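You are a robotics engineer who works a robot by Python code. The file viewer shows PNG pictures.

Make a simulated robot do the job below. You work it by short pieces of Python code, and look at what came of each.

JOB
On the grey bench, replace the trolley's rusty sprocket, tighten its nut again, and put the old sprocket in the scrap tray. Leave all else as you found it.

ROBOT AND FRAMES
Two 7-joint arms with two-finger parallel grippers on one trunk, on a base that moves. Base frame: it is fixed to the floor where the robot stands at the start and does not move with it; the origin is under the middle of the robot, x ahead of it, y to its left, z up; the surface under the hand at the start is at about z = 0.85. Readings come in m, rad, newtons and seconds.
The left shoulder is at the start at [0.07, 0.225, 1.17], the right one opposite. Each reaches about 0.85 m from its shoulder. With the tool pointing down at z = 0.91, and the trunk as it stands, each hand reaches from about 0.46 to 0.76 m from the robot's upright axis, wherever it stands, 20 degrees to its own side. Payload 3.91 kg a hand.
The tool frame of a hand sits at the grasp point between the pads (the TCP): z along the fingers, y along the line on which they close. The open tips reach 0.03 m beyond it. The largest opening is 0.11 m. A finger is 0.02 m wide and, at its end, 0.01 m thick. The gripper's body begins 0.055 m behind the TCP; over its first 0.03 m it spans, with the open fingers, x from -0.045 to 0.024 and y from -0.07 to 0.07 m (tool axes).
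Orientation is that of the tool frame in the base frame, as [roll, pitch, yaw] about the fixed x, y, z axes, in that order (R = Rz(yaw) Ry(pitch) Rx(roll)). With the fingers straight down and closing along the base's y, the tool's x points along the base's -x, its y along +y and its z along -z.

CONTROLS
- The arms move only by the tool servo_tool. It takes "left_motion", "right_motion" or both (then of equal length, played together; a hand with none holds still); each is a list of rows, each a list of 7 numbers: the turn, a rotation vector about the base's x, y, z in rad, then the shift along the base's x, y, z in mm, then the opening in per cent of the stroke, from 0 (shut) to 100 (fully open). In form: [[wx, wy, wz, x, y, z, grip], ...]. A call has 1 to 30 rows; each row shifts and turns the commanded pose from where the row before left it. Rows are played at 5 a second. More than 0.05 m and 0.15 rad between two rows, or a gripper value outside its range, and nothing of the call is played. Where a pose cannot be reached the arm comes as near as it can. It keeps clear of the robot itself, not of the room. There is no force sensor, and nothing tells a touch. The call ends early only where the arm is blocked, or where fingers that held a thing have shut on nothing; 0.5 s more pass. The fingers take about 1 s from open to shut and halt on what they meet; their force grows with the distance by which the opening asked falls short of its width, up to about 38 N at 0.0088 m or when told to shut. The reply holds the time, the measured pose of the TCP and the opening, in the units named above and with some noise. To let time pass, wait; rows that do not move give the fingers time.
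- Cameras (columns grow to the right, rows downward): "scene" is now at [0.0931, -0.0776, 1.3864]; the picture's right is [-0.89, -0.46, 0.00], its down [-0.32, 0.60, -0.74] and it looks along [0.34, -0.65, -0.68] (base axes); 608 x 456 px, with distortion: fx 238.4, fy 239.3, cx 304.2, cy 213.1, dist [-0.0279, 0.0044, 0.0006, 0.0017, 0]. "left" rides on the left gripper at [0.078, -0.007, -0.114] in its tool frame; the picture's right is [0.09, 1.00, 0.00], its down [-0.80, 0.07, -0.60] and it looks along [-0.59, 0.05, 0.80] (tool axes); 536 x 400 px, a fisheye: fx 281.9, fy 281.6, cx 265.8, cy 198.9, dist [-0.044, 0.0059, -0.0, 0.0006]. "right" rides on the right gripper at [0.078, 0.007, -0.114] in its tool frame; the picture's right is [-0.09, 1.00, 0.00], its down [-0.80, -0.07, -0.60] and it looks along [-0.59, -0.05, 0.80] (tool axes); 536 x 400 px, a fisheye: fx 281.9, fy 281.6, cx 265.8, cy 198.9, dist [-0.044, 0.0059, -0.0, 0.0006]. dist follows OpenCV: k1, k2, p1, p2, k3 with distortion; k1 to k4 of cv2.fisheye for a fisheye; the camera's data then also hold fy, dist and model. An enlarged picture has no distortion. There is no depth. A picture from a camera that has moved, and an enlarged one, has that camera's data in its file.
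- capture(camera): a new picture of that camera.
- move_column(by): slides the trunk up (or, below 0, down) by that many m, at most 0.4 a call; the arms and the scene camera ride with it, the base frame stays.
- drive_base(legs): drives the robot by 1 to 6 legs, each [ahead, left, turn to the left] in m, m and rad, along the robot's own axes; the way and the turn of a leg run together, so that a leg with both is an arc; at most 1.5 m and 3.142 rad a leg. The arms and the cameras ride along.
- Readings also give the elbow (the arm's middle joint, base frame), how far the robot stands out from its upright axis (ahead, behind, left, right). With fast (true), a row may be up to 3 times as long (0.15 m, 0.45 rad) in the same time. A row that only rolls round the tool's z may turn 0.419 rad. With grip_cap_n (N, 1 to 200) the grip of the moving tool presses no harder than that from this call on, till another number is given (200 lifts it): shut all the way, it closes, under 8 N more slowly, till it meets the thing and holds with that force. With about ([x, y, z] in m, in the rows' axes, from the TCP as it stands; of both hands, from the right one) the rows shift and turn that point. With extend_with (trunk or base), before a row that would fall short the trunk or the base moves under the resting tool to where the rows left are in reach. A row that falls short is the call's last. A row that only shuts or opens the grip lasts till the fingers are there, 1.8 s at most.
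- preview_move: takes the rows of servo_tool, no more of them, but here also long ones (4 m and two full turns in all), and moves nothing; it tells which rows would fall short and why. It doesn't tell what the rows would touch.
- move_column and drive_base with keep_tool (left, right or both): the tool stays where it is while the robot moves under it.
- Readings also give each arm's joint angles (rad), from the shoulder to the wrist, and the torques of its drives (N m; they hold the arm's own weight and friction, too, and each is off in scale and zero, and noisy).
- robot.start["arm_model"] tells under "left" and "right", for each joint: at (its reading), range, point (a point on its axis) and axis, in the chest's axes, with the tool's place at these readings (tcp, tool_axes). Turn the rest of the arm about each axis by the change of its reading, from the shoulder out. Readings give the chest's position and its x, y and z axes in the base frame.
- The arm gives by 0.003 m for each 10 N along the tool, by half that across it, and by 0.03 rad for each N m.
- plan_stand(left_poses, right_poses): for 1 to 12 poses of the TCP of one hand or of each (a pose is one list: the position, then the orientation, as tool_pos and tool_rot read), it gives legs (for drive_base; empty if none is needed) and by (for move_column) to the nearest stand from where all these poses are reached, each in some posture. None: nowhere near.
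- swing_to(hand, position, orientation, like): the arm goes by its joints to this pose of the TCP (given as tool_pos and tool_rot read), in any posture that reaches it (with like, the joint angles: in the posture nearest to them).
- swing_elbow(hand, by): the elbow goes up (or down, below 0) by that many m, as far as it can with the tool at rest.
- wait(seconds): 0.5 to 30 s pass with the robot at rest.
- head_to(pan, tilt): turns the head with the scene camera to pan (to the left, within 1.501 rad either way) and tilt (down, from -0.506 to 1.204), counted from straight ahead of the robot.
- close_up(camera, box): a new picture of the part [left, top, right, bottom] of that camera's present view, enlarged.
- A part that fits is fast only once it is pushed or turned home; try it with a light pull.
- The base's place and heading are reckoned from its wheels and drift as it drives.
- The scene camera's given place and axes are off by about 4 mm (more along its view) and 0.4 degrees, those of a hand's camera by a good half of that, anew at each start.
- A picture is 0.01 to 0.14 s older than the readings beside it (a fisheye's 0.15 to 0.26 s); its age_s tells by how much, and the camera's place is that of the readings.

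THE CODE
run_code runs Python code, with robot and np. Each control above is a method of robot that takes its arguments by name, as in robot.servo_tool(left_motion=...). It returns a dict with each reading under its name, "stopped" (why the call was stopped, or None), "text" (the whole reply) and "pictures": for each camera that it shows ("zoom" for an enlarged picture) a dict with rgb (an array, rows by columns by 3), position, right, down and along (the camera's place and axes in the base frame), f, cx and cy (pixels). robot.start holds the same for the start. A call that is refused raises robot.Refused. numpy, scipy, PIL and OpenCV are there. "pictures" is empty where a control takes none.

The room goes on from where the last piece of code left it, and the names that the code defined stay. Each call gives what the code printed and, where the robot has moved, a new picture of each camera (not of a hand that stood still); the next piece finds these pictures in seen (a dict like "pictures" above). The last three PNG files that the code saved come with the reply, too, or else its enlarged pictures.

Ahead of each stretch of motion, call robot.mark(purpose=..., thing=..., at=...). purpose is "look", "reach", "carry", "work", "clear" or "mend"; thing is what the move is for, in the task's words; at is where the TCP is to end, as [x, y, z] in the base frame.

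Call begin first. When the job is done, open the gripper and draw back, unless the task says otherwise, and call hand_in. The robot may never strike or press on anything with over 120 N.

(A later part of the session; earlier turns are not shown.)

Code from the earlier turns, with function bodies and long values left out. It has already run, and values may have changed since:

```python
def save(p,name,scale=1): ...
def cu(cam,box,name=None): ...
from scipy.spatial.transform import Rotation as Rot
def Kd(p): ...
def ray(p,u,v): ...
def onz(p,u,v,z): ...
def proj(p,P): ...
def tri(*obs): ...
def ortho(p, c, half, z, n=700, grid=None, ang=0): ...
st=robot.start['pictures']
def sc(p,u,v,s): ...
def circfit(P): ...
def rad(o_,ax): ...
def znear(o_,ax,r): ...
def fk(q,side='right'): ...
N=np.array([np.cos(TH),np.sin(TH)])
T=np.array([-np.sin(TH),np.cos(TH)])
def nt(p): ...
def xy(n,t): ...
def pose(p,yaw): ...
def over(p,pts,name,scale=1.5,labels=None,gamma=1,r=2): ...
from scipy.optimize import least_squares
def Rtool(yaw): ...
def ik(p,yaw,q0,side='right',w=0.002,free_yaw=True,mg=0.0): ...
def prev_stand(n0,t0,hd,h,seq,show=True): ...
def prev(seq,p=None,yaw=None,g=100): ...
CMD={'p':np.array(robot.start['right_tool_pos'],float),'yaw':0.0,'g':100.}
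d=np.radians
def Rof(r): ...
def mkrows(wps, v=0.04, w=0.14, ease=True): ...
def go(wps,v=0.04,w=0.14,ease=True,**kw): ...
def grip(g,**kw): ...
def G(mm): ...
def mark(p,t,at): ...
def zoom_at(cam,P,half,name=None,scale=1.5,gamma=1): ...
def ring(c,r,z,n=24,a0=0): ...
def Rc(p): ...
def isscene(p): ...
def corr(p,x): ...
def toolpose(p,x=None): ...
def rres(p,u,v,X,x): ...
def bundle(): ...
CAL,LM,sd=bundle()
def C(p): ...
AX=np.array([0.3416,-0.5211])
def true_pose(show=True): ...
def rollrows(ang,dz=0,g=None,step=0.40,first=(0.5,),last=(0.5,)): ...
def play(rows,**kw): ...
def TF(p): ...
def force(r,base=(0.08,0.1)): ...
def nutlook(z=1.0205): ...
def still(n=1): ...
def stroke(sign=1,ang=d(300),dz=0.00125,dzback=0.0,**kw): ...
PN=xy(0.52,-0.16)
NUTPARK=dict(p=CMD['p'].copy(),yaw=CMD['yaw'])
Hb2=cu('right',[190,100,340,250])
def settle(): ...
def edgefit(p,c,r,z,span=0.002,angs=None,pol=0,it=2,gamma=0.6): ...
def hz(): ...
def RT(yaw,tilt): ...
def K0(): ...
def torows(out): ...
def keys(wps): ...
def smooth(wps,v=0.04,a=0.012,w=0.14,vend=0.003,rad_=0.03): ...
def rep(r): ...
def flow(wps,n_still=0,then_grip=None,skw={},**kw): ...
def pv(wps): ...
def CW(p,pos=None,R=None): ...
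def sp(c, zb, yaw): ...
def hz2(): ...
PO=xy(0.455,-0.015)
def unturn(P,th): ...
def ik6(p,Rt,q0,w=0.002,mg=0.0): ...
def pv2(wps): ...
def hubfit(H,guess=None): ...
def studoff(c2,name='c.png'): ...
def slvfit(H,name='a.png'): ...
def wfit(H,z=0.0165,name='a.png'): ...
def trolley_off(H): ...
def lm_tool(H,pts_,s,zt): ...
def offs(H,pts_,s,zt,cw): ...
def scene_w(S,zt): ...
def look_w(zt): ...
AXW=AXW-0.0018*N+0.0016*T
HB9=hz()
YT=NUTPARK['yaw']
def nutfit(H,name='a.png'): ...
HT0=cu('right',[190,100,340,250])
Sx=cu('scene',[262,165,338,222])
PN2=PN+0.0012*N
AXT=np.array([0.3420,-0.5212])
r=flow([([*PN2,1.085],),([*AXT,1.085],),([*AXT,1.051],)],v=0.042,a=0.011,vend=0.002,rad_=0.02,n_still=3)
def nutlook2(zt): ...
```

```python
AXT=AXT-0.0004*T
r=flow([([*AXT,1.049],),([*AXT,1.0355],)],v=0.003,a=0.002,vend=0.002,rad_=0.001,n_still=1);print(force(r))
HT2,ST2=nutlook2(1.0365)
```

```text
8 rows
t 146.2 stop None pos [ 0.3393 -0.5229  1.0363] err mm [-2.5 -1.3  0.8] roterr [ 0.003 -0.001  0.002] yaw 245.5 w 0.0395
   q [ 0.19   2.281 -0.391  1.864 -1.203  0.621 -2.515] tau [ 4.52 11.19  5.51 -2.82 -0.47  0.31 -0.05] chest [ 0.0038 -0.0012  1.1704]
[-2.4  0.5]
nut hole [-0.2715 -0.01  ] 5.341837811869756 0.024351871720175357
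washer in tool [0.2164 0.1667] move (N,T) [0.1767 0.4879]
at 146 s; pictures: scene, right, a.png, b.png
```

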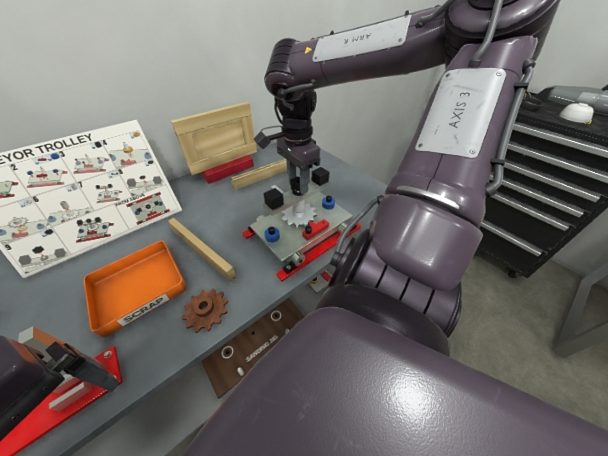

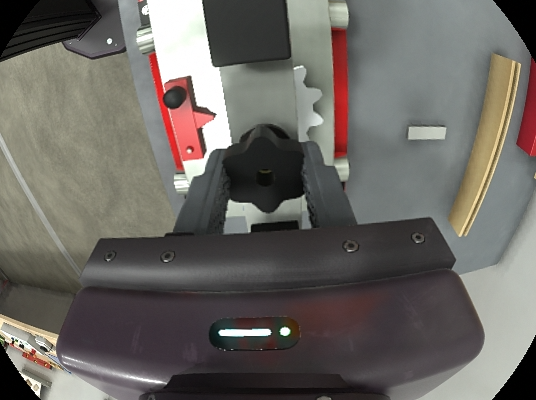

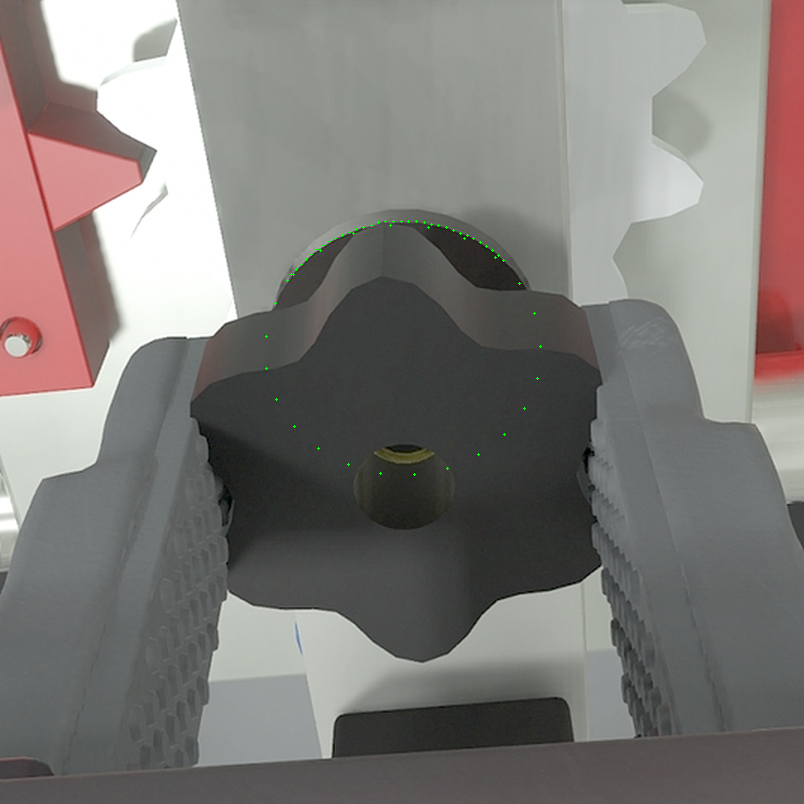

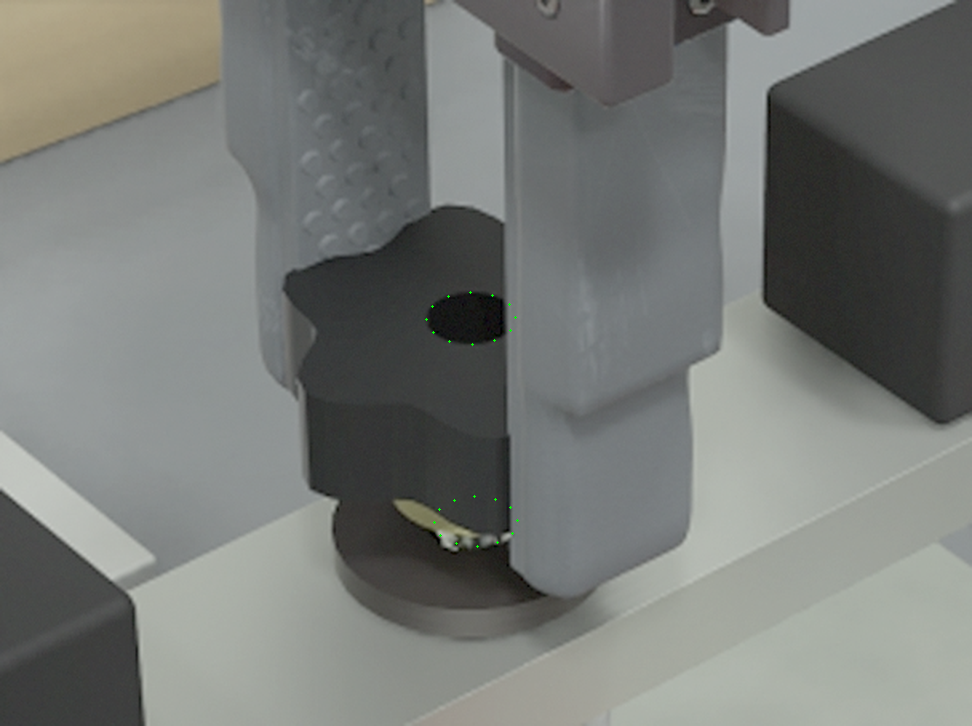

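```python
mark('work','nut',[*AXT,1.0305])
rows=rollrows(-d(300),dz=-0.0018,step=0.38,first=(0.3,0.6),last=(0.5,))
for w_ in rows: w_[3]=-0.3/len(rows);w_[4]=-0.25/len(rows)
r=play(rows+still(1));print(force(r))
H_,S_=nutlook(1.02525)
```

```text
t 149.8 stop None pos [ 0.3414 -0.5238  1.0348] err mm [-0.1 -2.   1.1] roterr [0.002 0.004 0.001] yaw -54.5 w 0.0395
   q [ 0.206  2.229 -0.361  1.852 -1.274  0.585  2.7  ] tau [ 4.35 10.05  6.52 -2.1   0.    0.59 -0.02] chest [ 0.003  -0.0014  1.1702]
[-0.7  2.2]
at 150 s; pictures: scene, right, b.png, a.png
```

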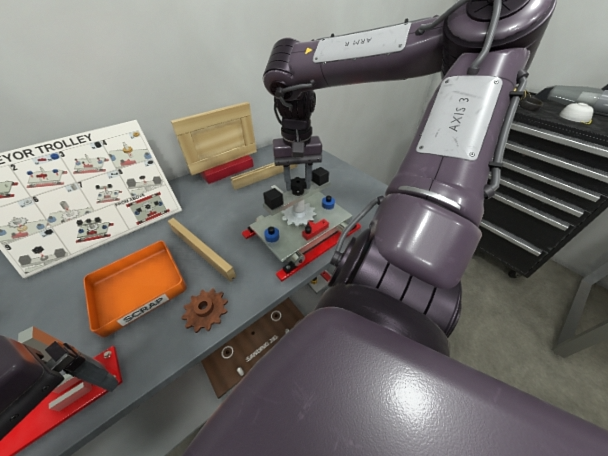

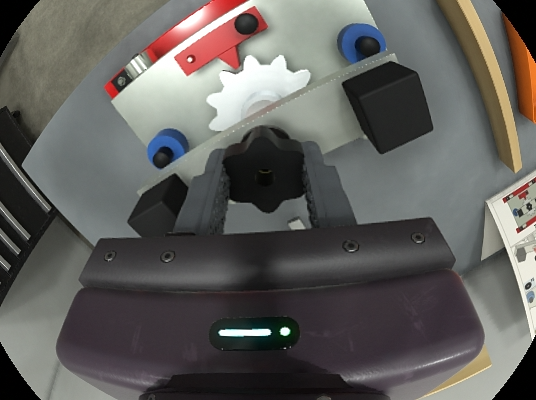

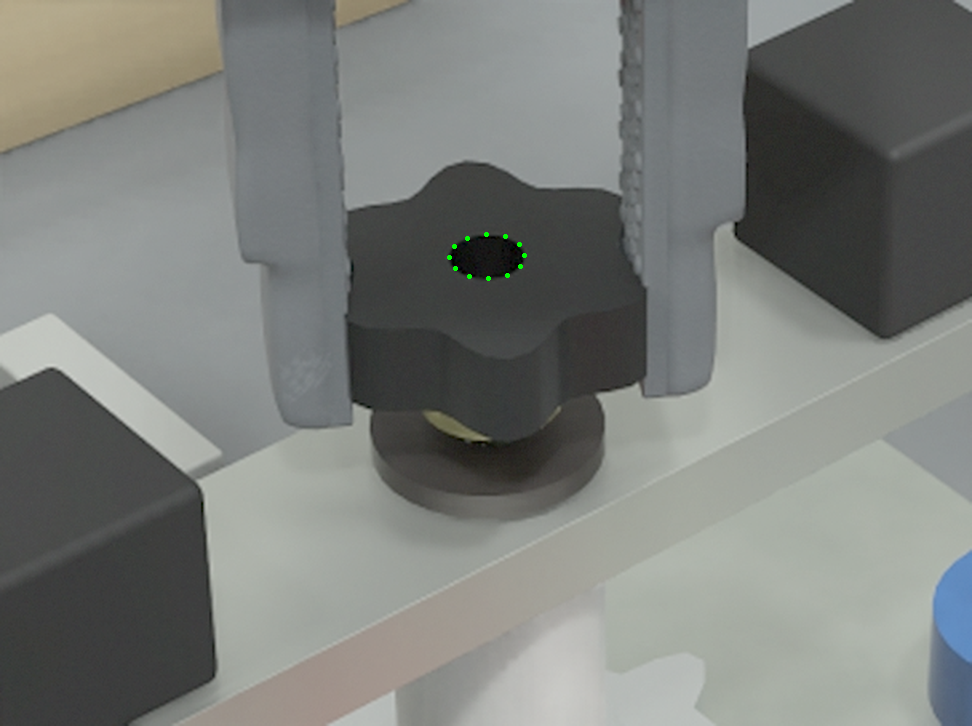

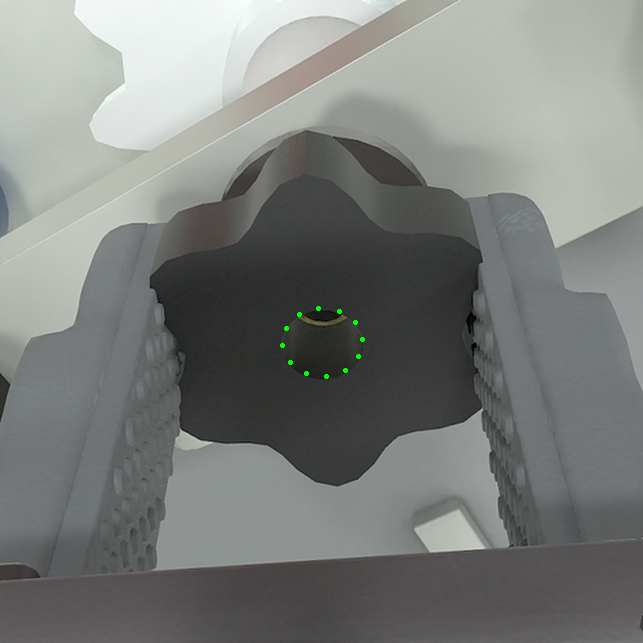

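```python
def yawerr(r): return Rot.from_matrix(Rof(r)@RT(CMD['yaw'],0).T).as_rotvec()[2]
for i,back in enumerate((0.0013,0.0002,0.0002)):
    r=stroke(sign=-1,dz=-0.00145,dzback=back)
    assert r['stopped'] is None and abs(yawerr(r))<0.03 and abs(r['right_joint torques'][6])<0.4
H_,S_=nutlook(1.0215)
```

```text
t 155.0 stop None pos [ 0.3402 -0.5232  1.0356] err mm [-1.3 -1.4  0.6] roterr [-0.     0.002  0.001] yaw 245.5 w 0.0395
   q [ 0.162  2.334 -0.414  1.876 -1.129  0.653 -2.485] tau [ 5.98 10.72  4.97 -2.96 -0.37  0.48 -0.12] chest [ 0.0036 -0.0023  1.169 ]
  F [-2.2  1.3]
t 158.3 stop None pos [ 0.3408 -0.523   1.0341] err mm [-0.7 -1.2  0.5] roterr [-0.004  0.004 -0.004] yaw -54.5 w 0.0395
   q [ 0.206  2.227 -0.36   1.854 -1.276  0.579  2.707] tau [ 4.36 10.17  7.12 -1.78  0.22  0.75 -0.05] chest [ 0.0018 -0.0024  1.1695]
  F [-0.   3.1]
t 163.0 stop None pos [ 0.3408 -0.5233  1.0338] err mm [-0.7 -1.5  0. ] roterr [0.    0.006 0.007] yaw 245.5 w 0.0395
   q [ 0.133  2.368 -0.429  1.881 -1.072  0.674 -2.466] tau [ 5.69 11.97  6.28 -3.56  0.31 -0.07 -0.04] chest [ 0.002  -0.002   1.1695]
  F [ 1.1 -0.5]
t 166.3 stop None pos [ 0.341  -0.5233  1.0328] err mm [-0.5 -1.5  0.5] roterr [-0.003  0.003 -0.003] yaw -54.5 w 0.0395
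   q [ 0.197  2.251 -0.377  1.866 -1.234  0.59   2.724] tau [ 6.07 10.36  6.66 -1.31  0.4   1.05  0.  ] chest [ 0.0033 -0.0031  1.1711]
  F [0.4 4.7]
t 171.3 stop None pos [ 0.3408 -0.5215  1.032 ] err mm [-0.7  0.3 -0.5] roterr [0.004 0.002 0.002] yaw 245.5 w 0.0395
   q [ 0.145  2.354 -0.429  1.885 -1.084  0.661 -2.468] tau [ 4.85 11.29  5.47 -3.04 -0.4   0.45 -0.12] chest [ 0.0035 -0.0016  1.1705]
  F [-2.3  1.1]
t 174.5 stop None pos [ 0.3405 -0.5223  1.0301] err mm [-1.  -0.5 -1. ] roterr [-0.004  0.007 -0.   ] yaw -54.5 w 0.0395
   q [ 0.192  2.25  -0.38   1.864 -1.23   0.592  2.723] tau [ 5.14 11.28  7.64 -3.54  0.35  0.15  0.01] chest [ 0.0023 -0.0026  1.1708]
  F [1.  0.4]
at 174 s; pictures: scene, right, b.png, a.png
```

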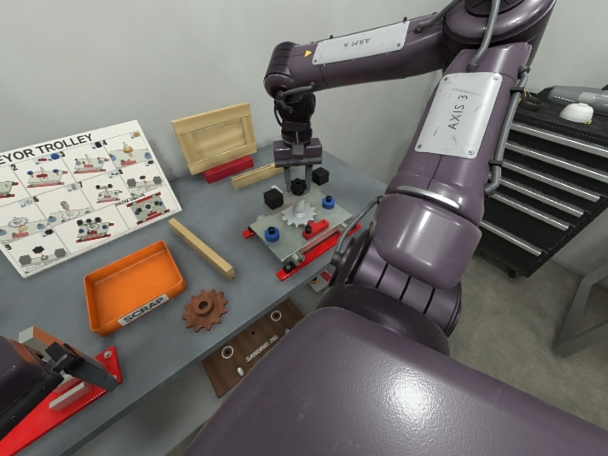

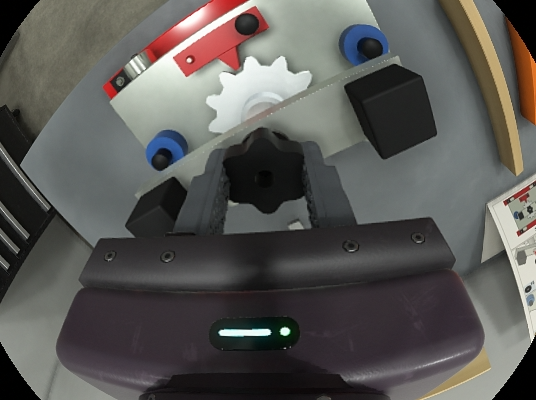

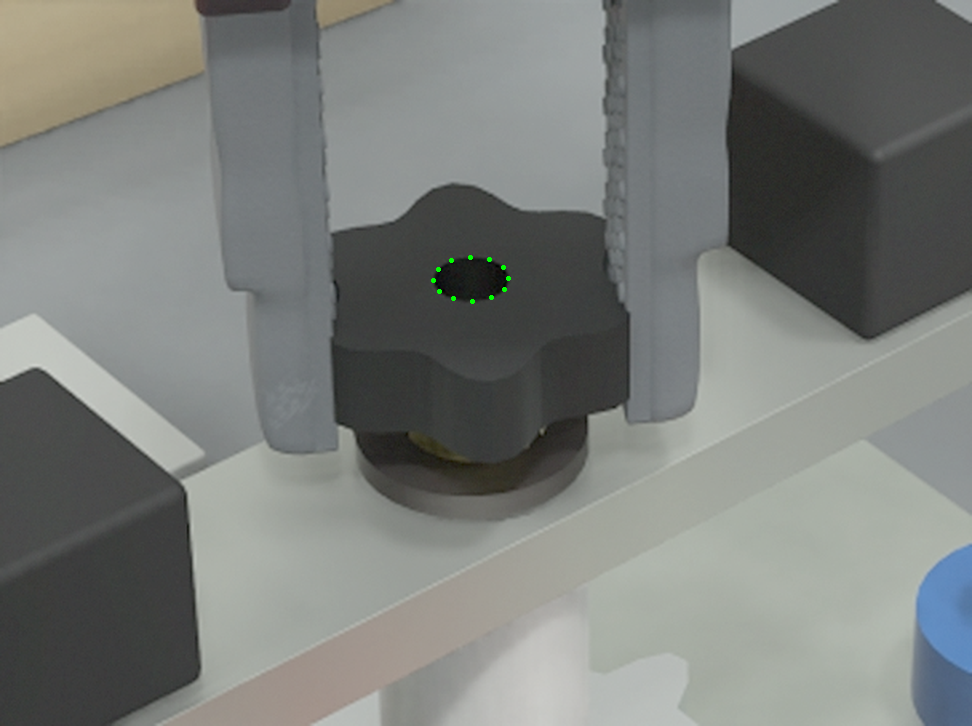

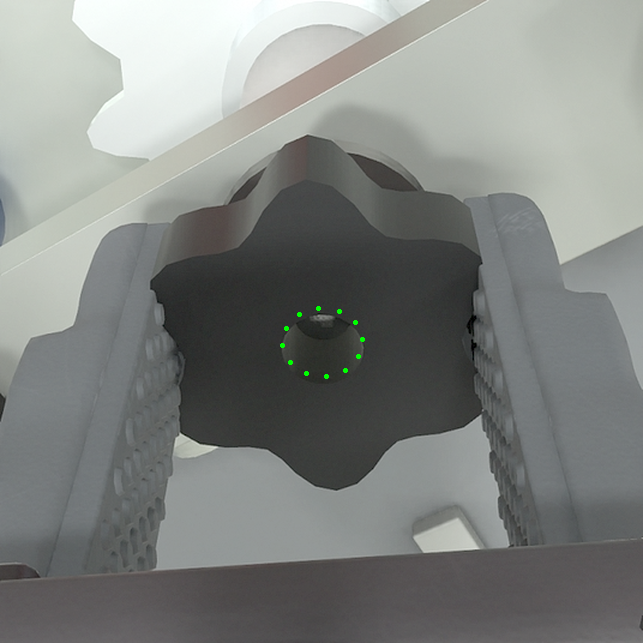

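```python
o=G(58)
r=play([[0.]*6+[o]]+rollrows(d(300),0.0003,o,step=0.41,first=(0.7,),last=(0.7,))+[[0.]*7])
r=play(rollrows(-d(195),-0.0009,0,step=0.40,first=(0.5,),last=(0.6,0.3)))
def tq(r): return r['right_joint torques'][6]+0.1
print('TQ',tq(r),yawerr(r))
while tq(r)<0.3 and yawerr(r)<0.02 and r['stopped'] is None and CMD['yaw']>d(-50) and r['right_gripper_width']<0.0405:
    r=play([[0,0,-d(7.5),0,0,-0.03,0.]]*2);print('TQ',round(tq(r),2),round(yawerr(r),3))
H_,S_=nutlook(1.0205)
```

```text
t 179.5 stop None pos [ 0.3413 -0.5215  1.0318] err mm [-0.2  0.3  0.4] roterr [-0.001  0.005  0.002] yaw 245.5 w 0.0398
   q [ 0.141  2.349 -0.426  1.881 -1.091  0.658 -2.47 ] tau [ 5.88 11.4   4.97 -3.88 -0.15 -0.24 -0.16] chest [ 0.0028 -0.0022  1.1708]
t 182.1 stop None pos [ 0.3408 -0.5236  1.0311] err mm [-0.7 -1.8  0.6] roterr [-0.002 -0.003  0.   ] yaw 50.5 w 0.0398
   q [ 0.195  2.269 -0.4    1.871 -1.197  0.6    0.895] tau [ 5.35 10.21  5.88 -1.39  0.13  0.58 -0.05] chest [ 0.0024 -0.0027  1.1707]
TQ 0.05 0.00020138111605179422
t 182.8 stop None pos [ 0.3407 -0.5233  1.031 ] err mm [-0.8 -1.5  0.6] roterr [-0.003 -0.005 -0.003] yaw 35.5 w 0.0398
   q [ 0.213  2.236 -0.384  1.866 -1.246  0.576  1.147] tau [ 5.07 10.1   6.32 -1.96  0.1   0.51 -0.03] chest [ 0.0023 -0.003   1.1707]
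TQ 0.07 -0.003
t 183.5 stop None pos [ 0.3406 -0.5232  1.0309] err mm [-0.9 -1.4  0.6] roterr [-0.002 -0.001  0.003] yaw 20.5 w 0.0398
   q [ 0.197  2.257 -0.391  1.866 -1.216  0.592  1.408] tau [ 5.03 10.25  6.22 -3.18  0.41  0.15 -0.14] chest [ 0.0031 -0.0015  1.1702]
TQ -0.04 0.003
t 184.3 stop None pos [ 0.3407 -0.5233  1.0301] err mm [-0.8 -1.5 -0.2] roterr [-0.004 -0.001  0.003] yaw 5.5 w 0.0398
   q [ 0.197  2.25  -0.384  1.864 -1.227  0.586  1.67 ] tau [ 5.33 10.29  7.44 -2.56  0.79  0.11  0.05] chest [ 0.0027 -0.0017  1.1704]
TQ 0.15 0.003
t 185.0 stop None pos [ 0.3407 -0.523   1.03  ] err mm [-0.8 -1.2 -0.2] roterr [-0.005 -0.001  0.01 ] yaw -9.5 w 0.0398
   q [ 0.187  2.265 -0.391  1.869 -1.203  0.597  1.934] tau [ 5.42  9.77  6.99 -2.74  0.69  0.14  0.32] chest [ 0.001  -0.0012  1.1687]
TQ 0.42 0.01
at 185 s; pictures: scene, right, b.png, a.png
```

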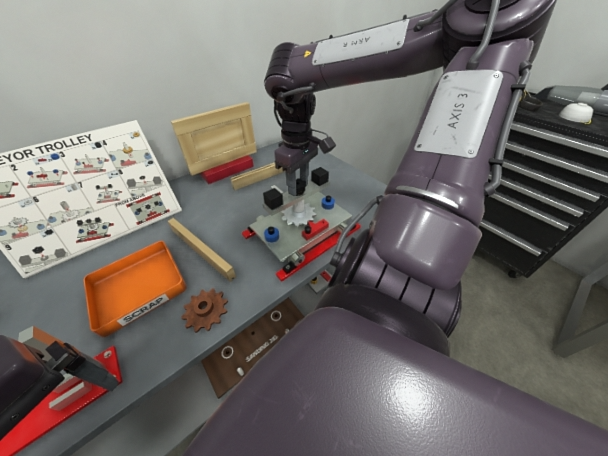

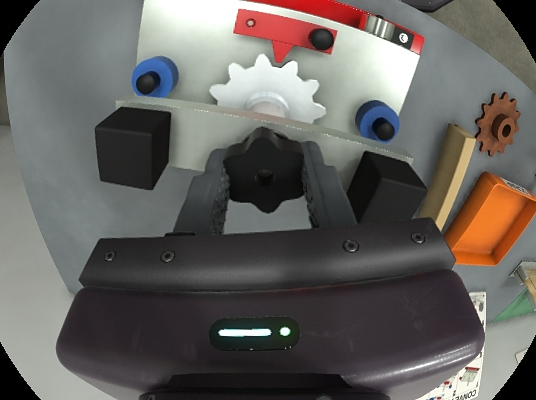

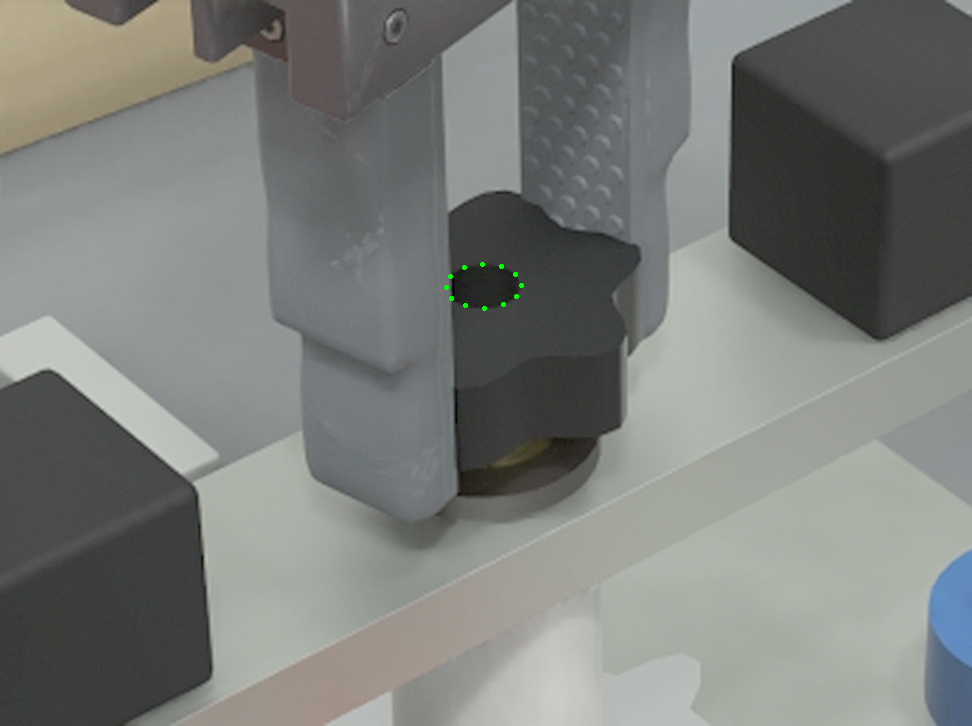

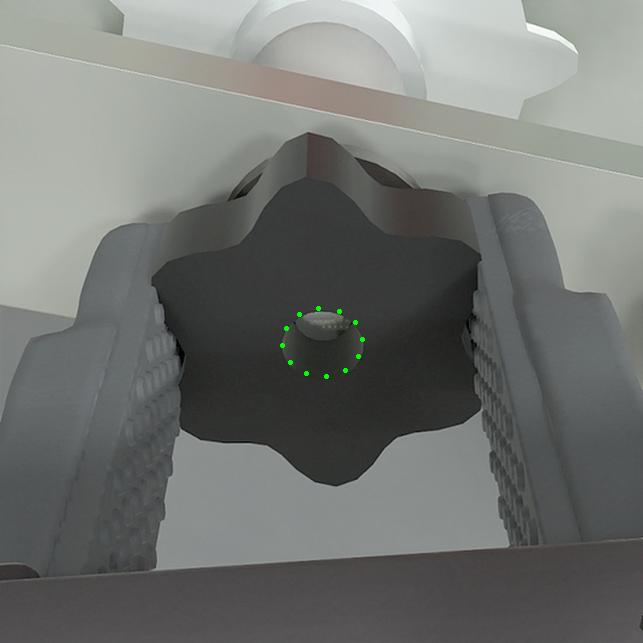

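```python
while tq(r)<0.9 and yawerr(r)<0.04 and r['stopped'] is None and CMD['yaw']>d(-55) and r['right_gripper_width']<0.0408:
    r=play([[0,0,-d(4),0,0,0,0.]]*2);print('TQ',round(tq(r),2),round(yawerr(r),3))
H_,S_=nutlook(1.0205)
```

```text
t 185.7 stop None pos [ 0.3408 -0.5229  1.03  ] err mm [-0.7 -1.1 -0.2] roterr [-0.006  0.002  0.025] yaw -17.5 w 0.0398
   q [ 0.194  2.25  -0.379  1.868 -1.23   0.585  2.053] tau [ 5.14  9.78  6.88 -2.45  0.52  0.81  0.69] chest [ 0.0013 -0.0021  1.1707]
TQ 0.79 0.025
t 186.3 stop None pos [ 0.341  -0.5229  1.03  ] err mm [-0.5 -1.1 -0.2] roterr [-0.004  0.003  0.036] yaw -25.5 w 0.0398
   q [ 0.206  2.232 -0.372  1.864 -1.255  0.574  2.173] tau [ 4.89 10.17  7.64 -2.62  0.08  1.15  1.  ] chest [ 0.0028 -0.0035  1.1699]
TQ 1.1 0.036
at 186 s; pictures: scene, right, b.png, a.png
```

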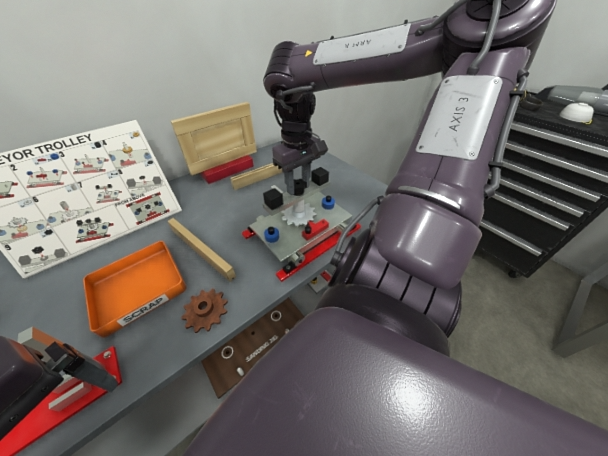

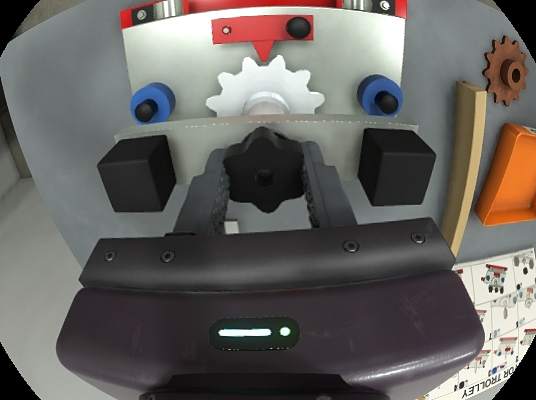

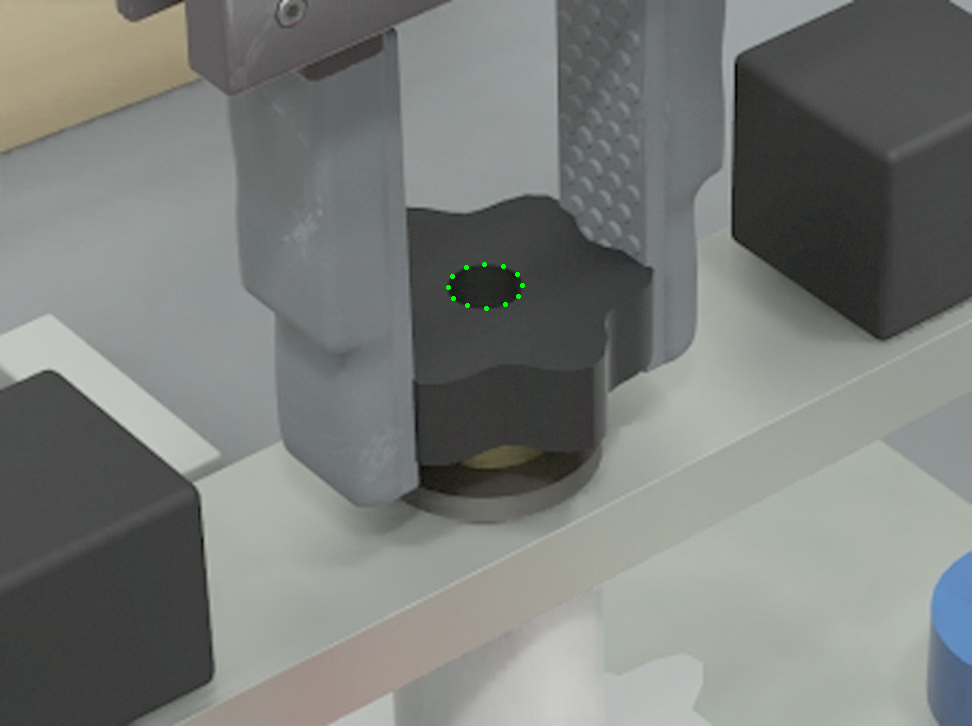

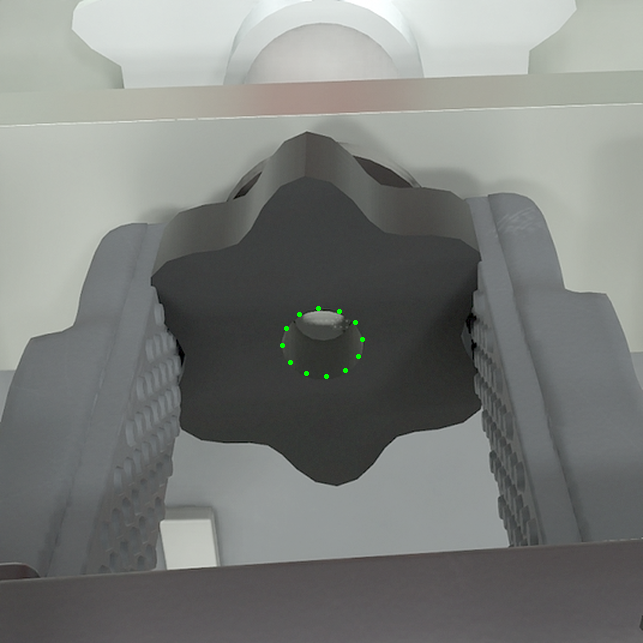

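```python
r=play([[0,0,-d(4),0,0,0,0.]]*3+still(1));print('TQ',round(tq(r),2),round(yawerr(r),3))
H_,S_=nutlook(1.0205)
```

```text
t 187.3 stop None pos [ 0.3399 -0.5217  1.0304] err mm [-1.6  0.1  0.2] roterr [-0.003  0.005  0.049] yaw -37.5 w 0.0395
   q [ 0.182  2.265 -0.384  1.869 -1.208  0.599  2.384] tau [ 6.02 10.1   6.32 -2.75  0.13  1.02  1.56] chest [ 0.0023 -0.0035  1.1701]
TQ 1.66 0.049
at 187 s; pictures: scene, right, b.png, a.png
```

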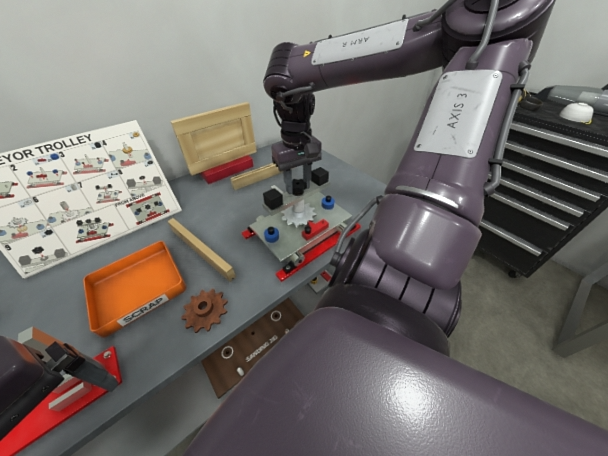

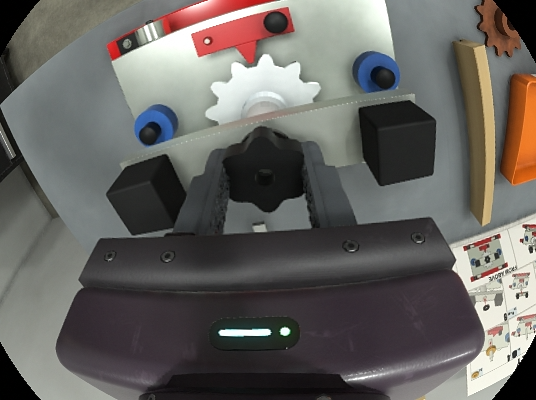

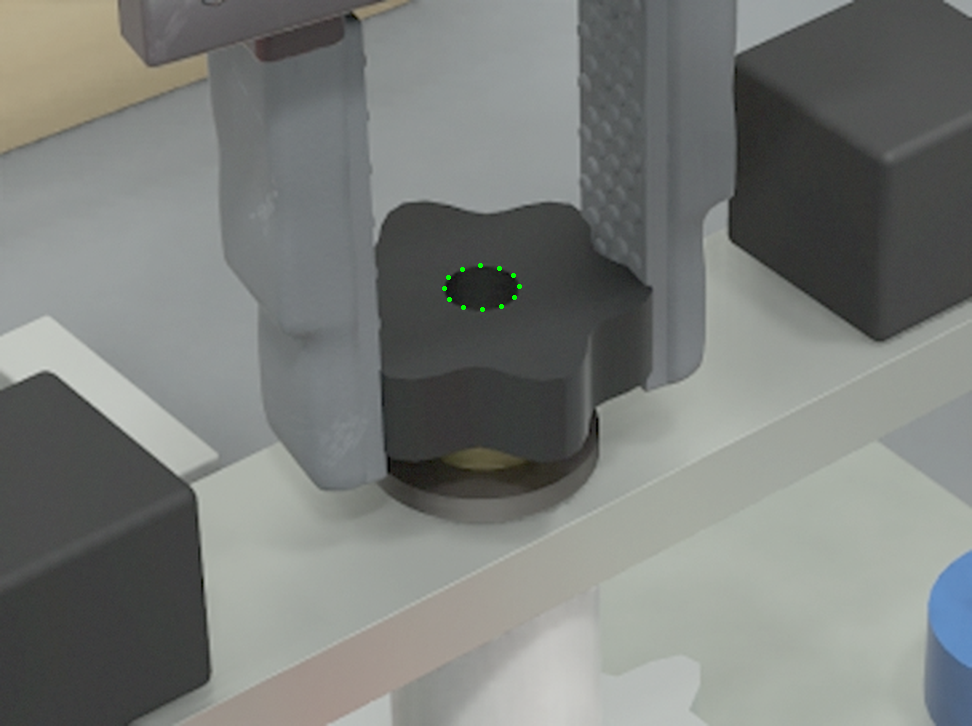

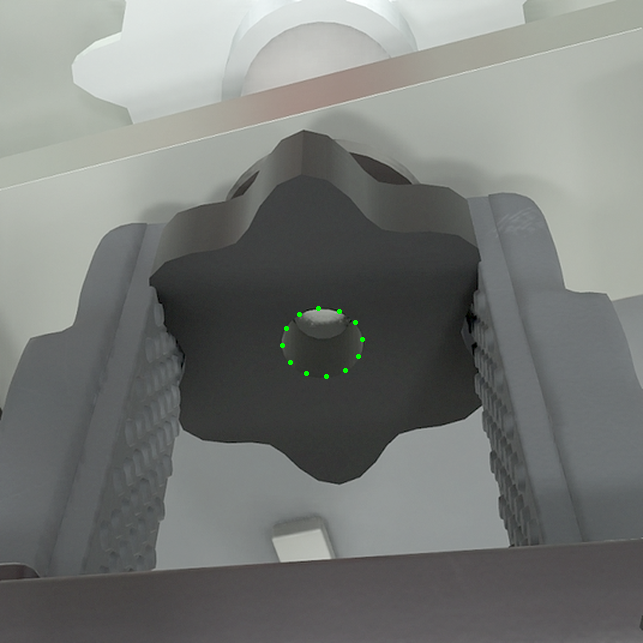

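```python
mark('clear','nut',[*CMD['p'][:2],1.085])
r=grip(G(60))
PT=xy(0.612,0.088);A_=CMD['p'][:2].copy()
def sp2(c,zt,yaw,t): # TCP for a hub grip, disc top at zt
    h=0 if t==0 else -np.sign(t)*0.01*np.cos(t)+0.03*np.sin(t)+np.sign(t)*0.005
    return np.array([*(np.array(c)+h*np.array([np.cos(yaw),np.sin(yaw)])),zt+0.002+0.01*abs(np.sin(t))+0.03*np.cos(t)])
def plan(y,t):
    a=[([*A_,1.088],),(sp2(xy(0.49,-0.17),1.045,y,t),(y+CMD['yaw'])/2,None,t/2),(sp2(PO,0.93,y,t),y,None,t),(sp2(PO,0.856,y,t),)]
    b=[(sp2(PO,0.92,y,t),),(sp2(PT,0.92,y,t),),(sp2(PT,0.859,y,t),),(sp2(PT,0.95,y,t),)]
    return a,b
for y,t in [(-37.5,0),(-23,-20),(0,-20),(20,-20),(20,-30),(45,-20),(45,-30),(60,-30)]:
    a,b=plan(d(y),d(t));print(y,t,robot.preview_move(right_motion=torows(keys(a+b)))['text'][:150])
Sx=cu('scene',[262,165,338,222]);over(C(Sx),[LM[k] for k in LM],'b.png',1.5,r=1.5)
```

```text
t 188.2 stop None pos [ 0.3422 -0.5225  1.0291] err mm [ 0.7 -0.7 -1.1] roterr [-0.     0.005 -0.003] yaw -37.5 w 0.0596
   q [ 0.185  2.258 -0.382  1.866 -1.216  0.595  2.431] tau [ 6.19 11.18  6.25 -3.14 -0.06  0.19 -0.03] chest [ 0.0039 -0.0022  1.1711]
-37.5 0 right hand would fall short: row 3, 4, 5, 6, 7, 8 (row 3: joint 5, 7 at its end (1 is at the shoulder); short by 0.164 m and 0.0 rad; another posture 
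-23 -20 right hand would fall short: row 3, 4, 5, 6, 7, 8 (row 3: joint 5, 7 at its end (1 is at the shoulder); short by 0.157 m and 0.175 rad; another postur
0 -20 right hand would fall short: row 7, 8 (row 7: joint 1, 2 at its end (1 is at the shoulder); short by 0.062 m and 0.0 rad; another posture of the arm r
20 -20 right hand would fall short: row 7 (row 7: joint 1, 2 at its end (1 is at the shoulder); short by 0.005 m and 0.0 rad; another posture of the arm reac
20 -30 every row is in reach
45 -20 every row is in reach
45 -30 every row is in reach
60 -30 every row is in reach
at 188 s; pictures: scene, right, b.png
```

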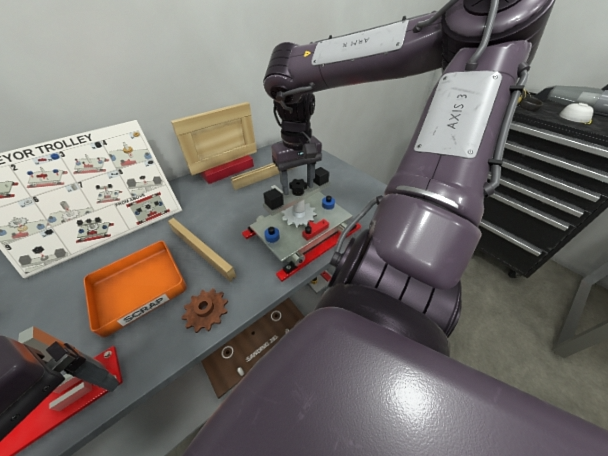

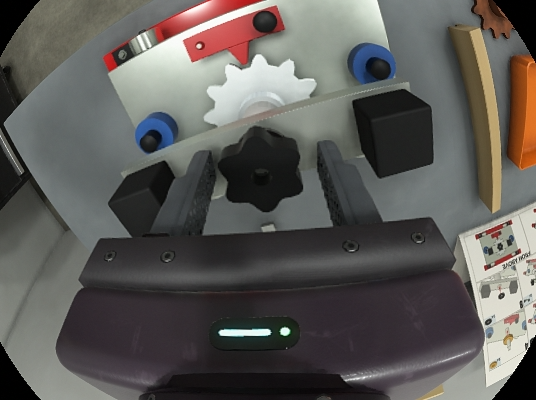

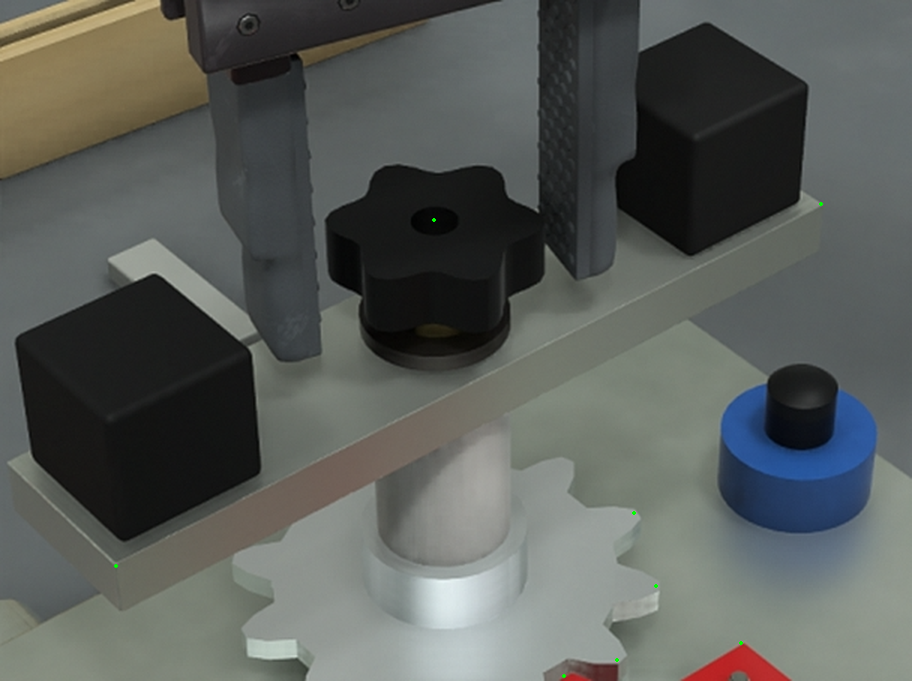

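```python
YS,TS=d(45),d(-20);a,b=plan(YS,TS)
mark('reach','rusty sprocket',sp2(PO,0.856,YS,TS))
a[-1]=(sp2(PO,0.860,YS,TS),)
r=flow(a,v=0.045,a=0.013,vend=0.003,rad_=0.02,n_still=2);print(r['right_elbow'])
Hx=hz2();P=CW(Hx);c_,r_,e_,pts=edgefit(P,PO,0.0103,0.872,0.004,it=3);print((c_-PO)*1000,r_*1000,e_*1000)
over(P,list(pts)+ring(c_,0.02,0.872)+ring(c_,0.052,0.856,12,d(21.6)),'a.png',1.5,gamma=0.7,r=1)
Sx=zoom_at('scene',[*PO,0.9],70);over(C(Sx),ring(PO,0.052,0.856,12,d(21.6)),'b.png',1.5,gamma=0.7,r=1)
```

```text
19 rows
t 192.7 stop None pos [ 0.4075 -0.2007  0.8944] err mm [-0.1 -2.4  0.8] roterr [ 0.001 -0.002 -0.003] yaw 45.0 w 0.0596
   q [-0.646  2.3    0.337  2.311 -0.55   0.009  1.965] tau [ 9.95  4.03  5.22 -0.26  0.72  0.05 -0.13] chest [ 0.0038 -0.0025  1.1697]
[0.2077, -0.445, 1.3246]
[-1.7138 -1.7572] 10.06328756568956 0.028859204680900703
at 193 s; pictures: scene, right, a.png, b.png
```

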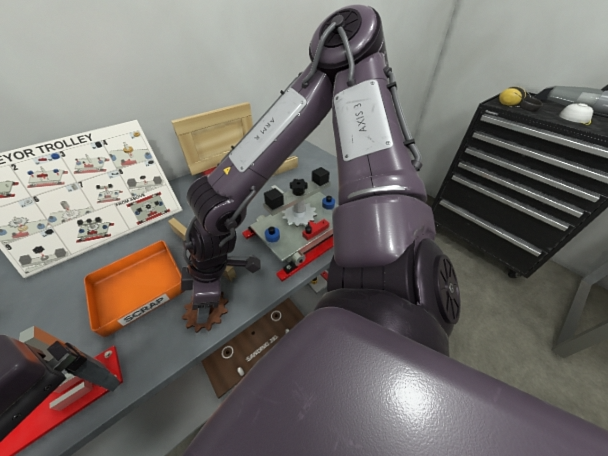

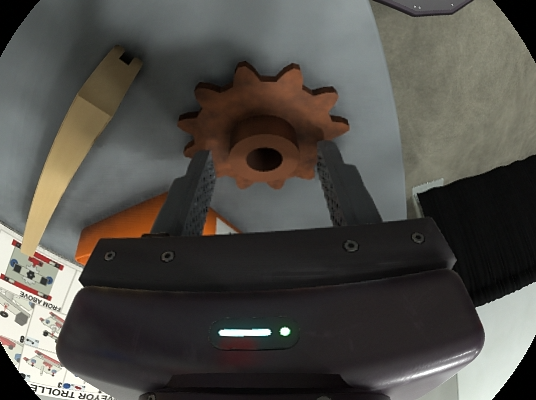

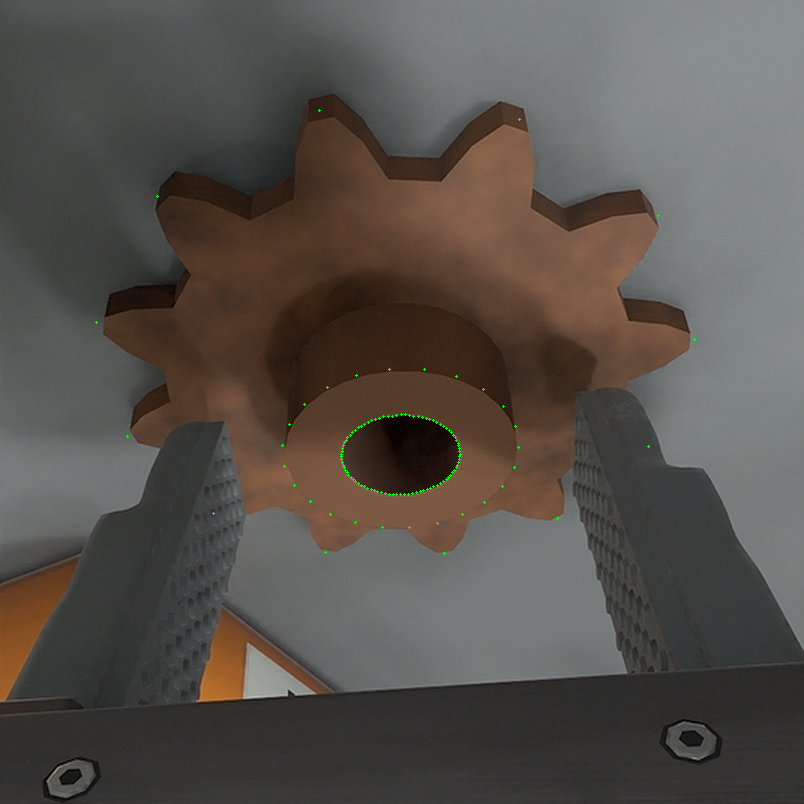

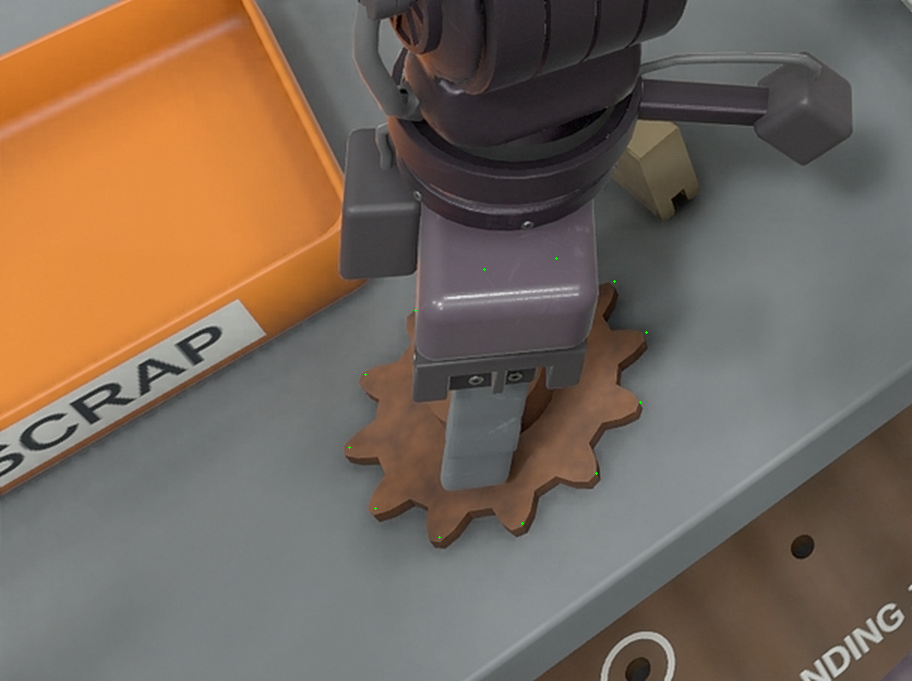

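```python
PO2=PO+[-0.0003,0.0003]
r=flow([(sp2(PO2,0.8555,YS,TS),)],v=0.004,a=0.004,vend=0.003,then_grip=0);assert 0.036<r['right_gripper_width']<0.043
mark('carry','rusty sprocket',sp2(PT,0.859,YS,TS))
r=flow([(sp2(PO2,0.925,YS,TS),),(sp2(PT,0.925,YS,TS),),(sp2(PT,0.859,YS,TS),)],v=0.04,a=0.009,vend=0.002,rad_=0.02,n_still=2)
Hx=hz2();over(CW(Hx),[],'a.png',1.3,gamma=0.8,r=1)
Sx=zoom_at('scene',[*PT,0.88],75,'b.png',1.5,0.8)
```

```text
3 rows
t 194.6 stop None pos [ 0.4063 -0.2004  0.8905] err mm [-1.  -2.4  1.4] roterr [ 0.002  0.002 -0.003] yaw 45.0 w 0.039
   q [-0.661  2.3    0.335  2.309 -0.543 -0.003  1.96 ] tau [ 9.64  3.73  4.23  0.3   0.13  0.26 -0.15] chest [ 0.0038 -0.0022  1.1697]
15 rows
t 197.7 stop None pos [ 0.5929 -0.1668  0.8938] err mm [ 0.3 -0.9  1.2] roterr [ 0.003  0.002 -0.003] yaw 45.0 w 0.039
   q [-1.117  2.555  0.777  1.592 -0.67   0.281  1.857] tau [17.39  1.37  6.74 -1.52  0.28  0.26 -0.09] chest [0.0055 0.0002 1.1701]
at 198 s; pictures: scene, right, a.png, b.png
```

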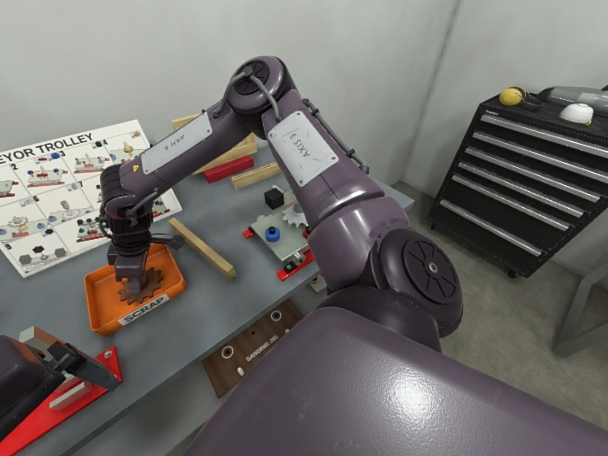

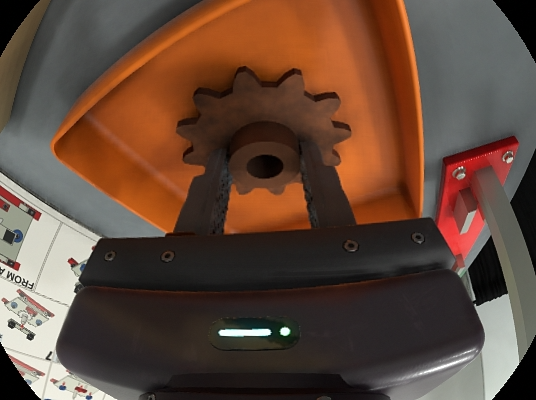

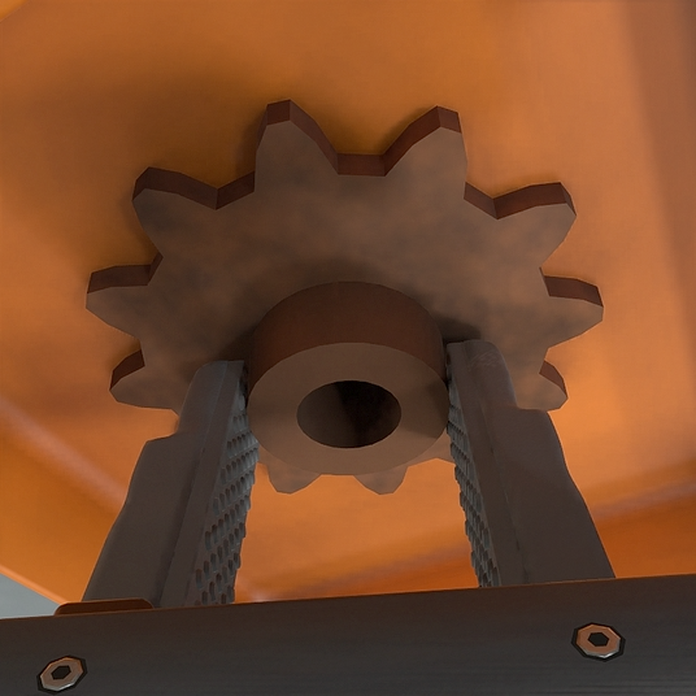

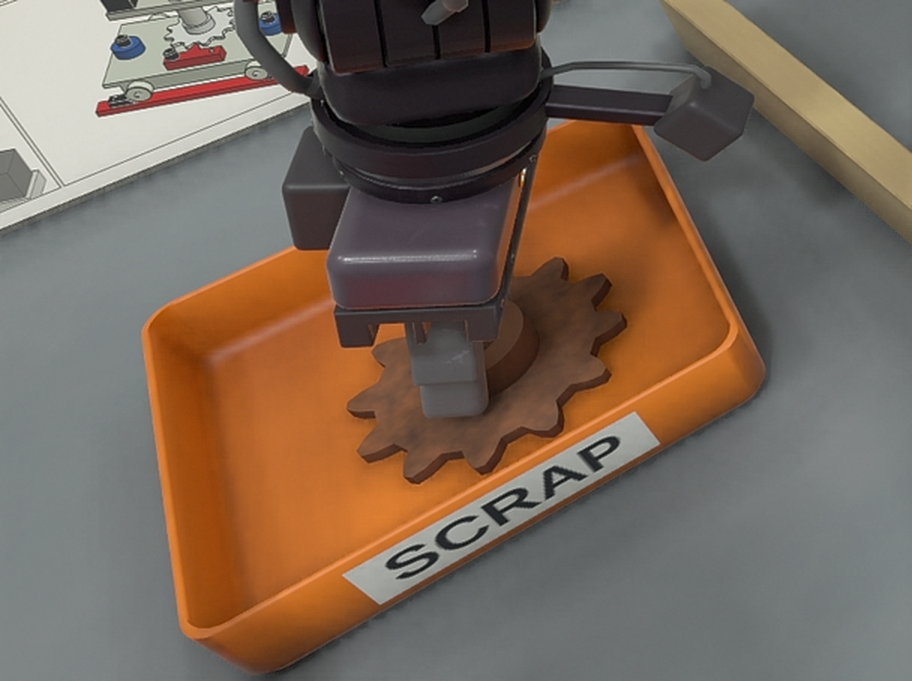

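```python
END=[0.47,-0.25,1.05]
mark('clear','rusty sprocket',END)
r=grip(G(62))
r=flow([(sp2(PT,0.93,YS,TS),),(END,None,100)],v=0.04,a=0.012,vend=0.006,rad_=0.025)
Sx=cu('scene',[230,160,370,290]);over(C(Sx),[LM[k] for k in LM],'a.png',1.6,r=1)
Sx=cu('scene',[75,200,255,345]);over(Sx,[],'b.png',1.4)
now=robot.capture(camera='scene')['pictures']['scene']
save(np.hstack([st['scene']['rgb'],now['rgb']]),'c.png')
```

```text
t 198.8 stop None pos [ 0.5917 -0.1666  0.893 ] err mm [-0.9 -0.7  0.4] roterr [ 0.003  0.002 -0.003] yaw 45.0 w 0.062
   q [-1.121  2.553  0.775  1.592 -0.667  0.279  1.855] tau [17.48  1.11  7.19 -1.54  0.7   0.02 -0.15] chest [0.0053 0.0002 1.17  ]
10 rows
t 201.0 stop None pos [ 0.4681 -0.2538  1.0502] err mm [-1.9 -3.8  0.2] roterr [ 0.002 -0.002 -0.002] yaw 45.0 w 0.1086
   q [-0.494  2.079  0.721  2.058 -1.107  0.424  1.758] tau [ 9.75  6.69  7.44 -2.07  0.61  0.22 -0.16] chest [ 0.0045 -0.0013  1.1705]
at 201 s; pictures: scene, right, a.png, b.png, c.png
```

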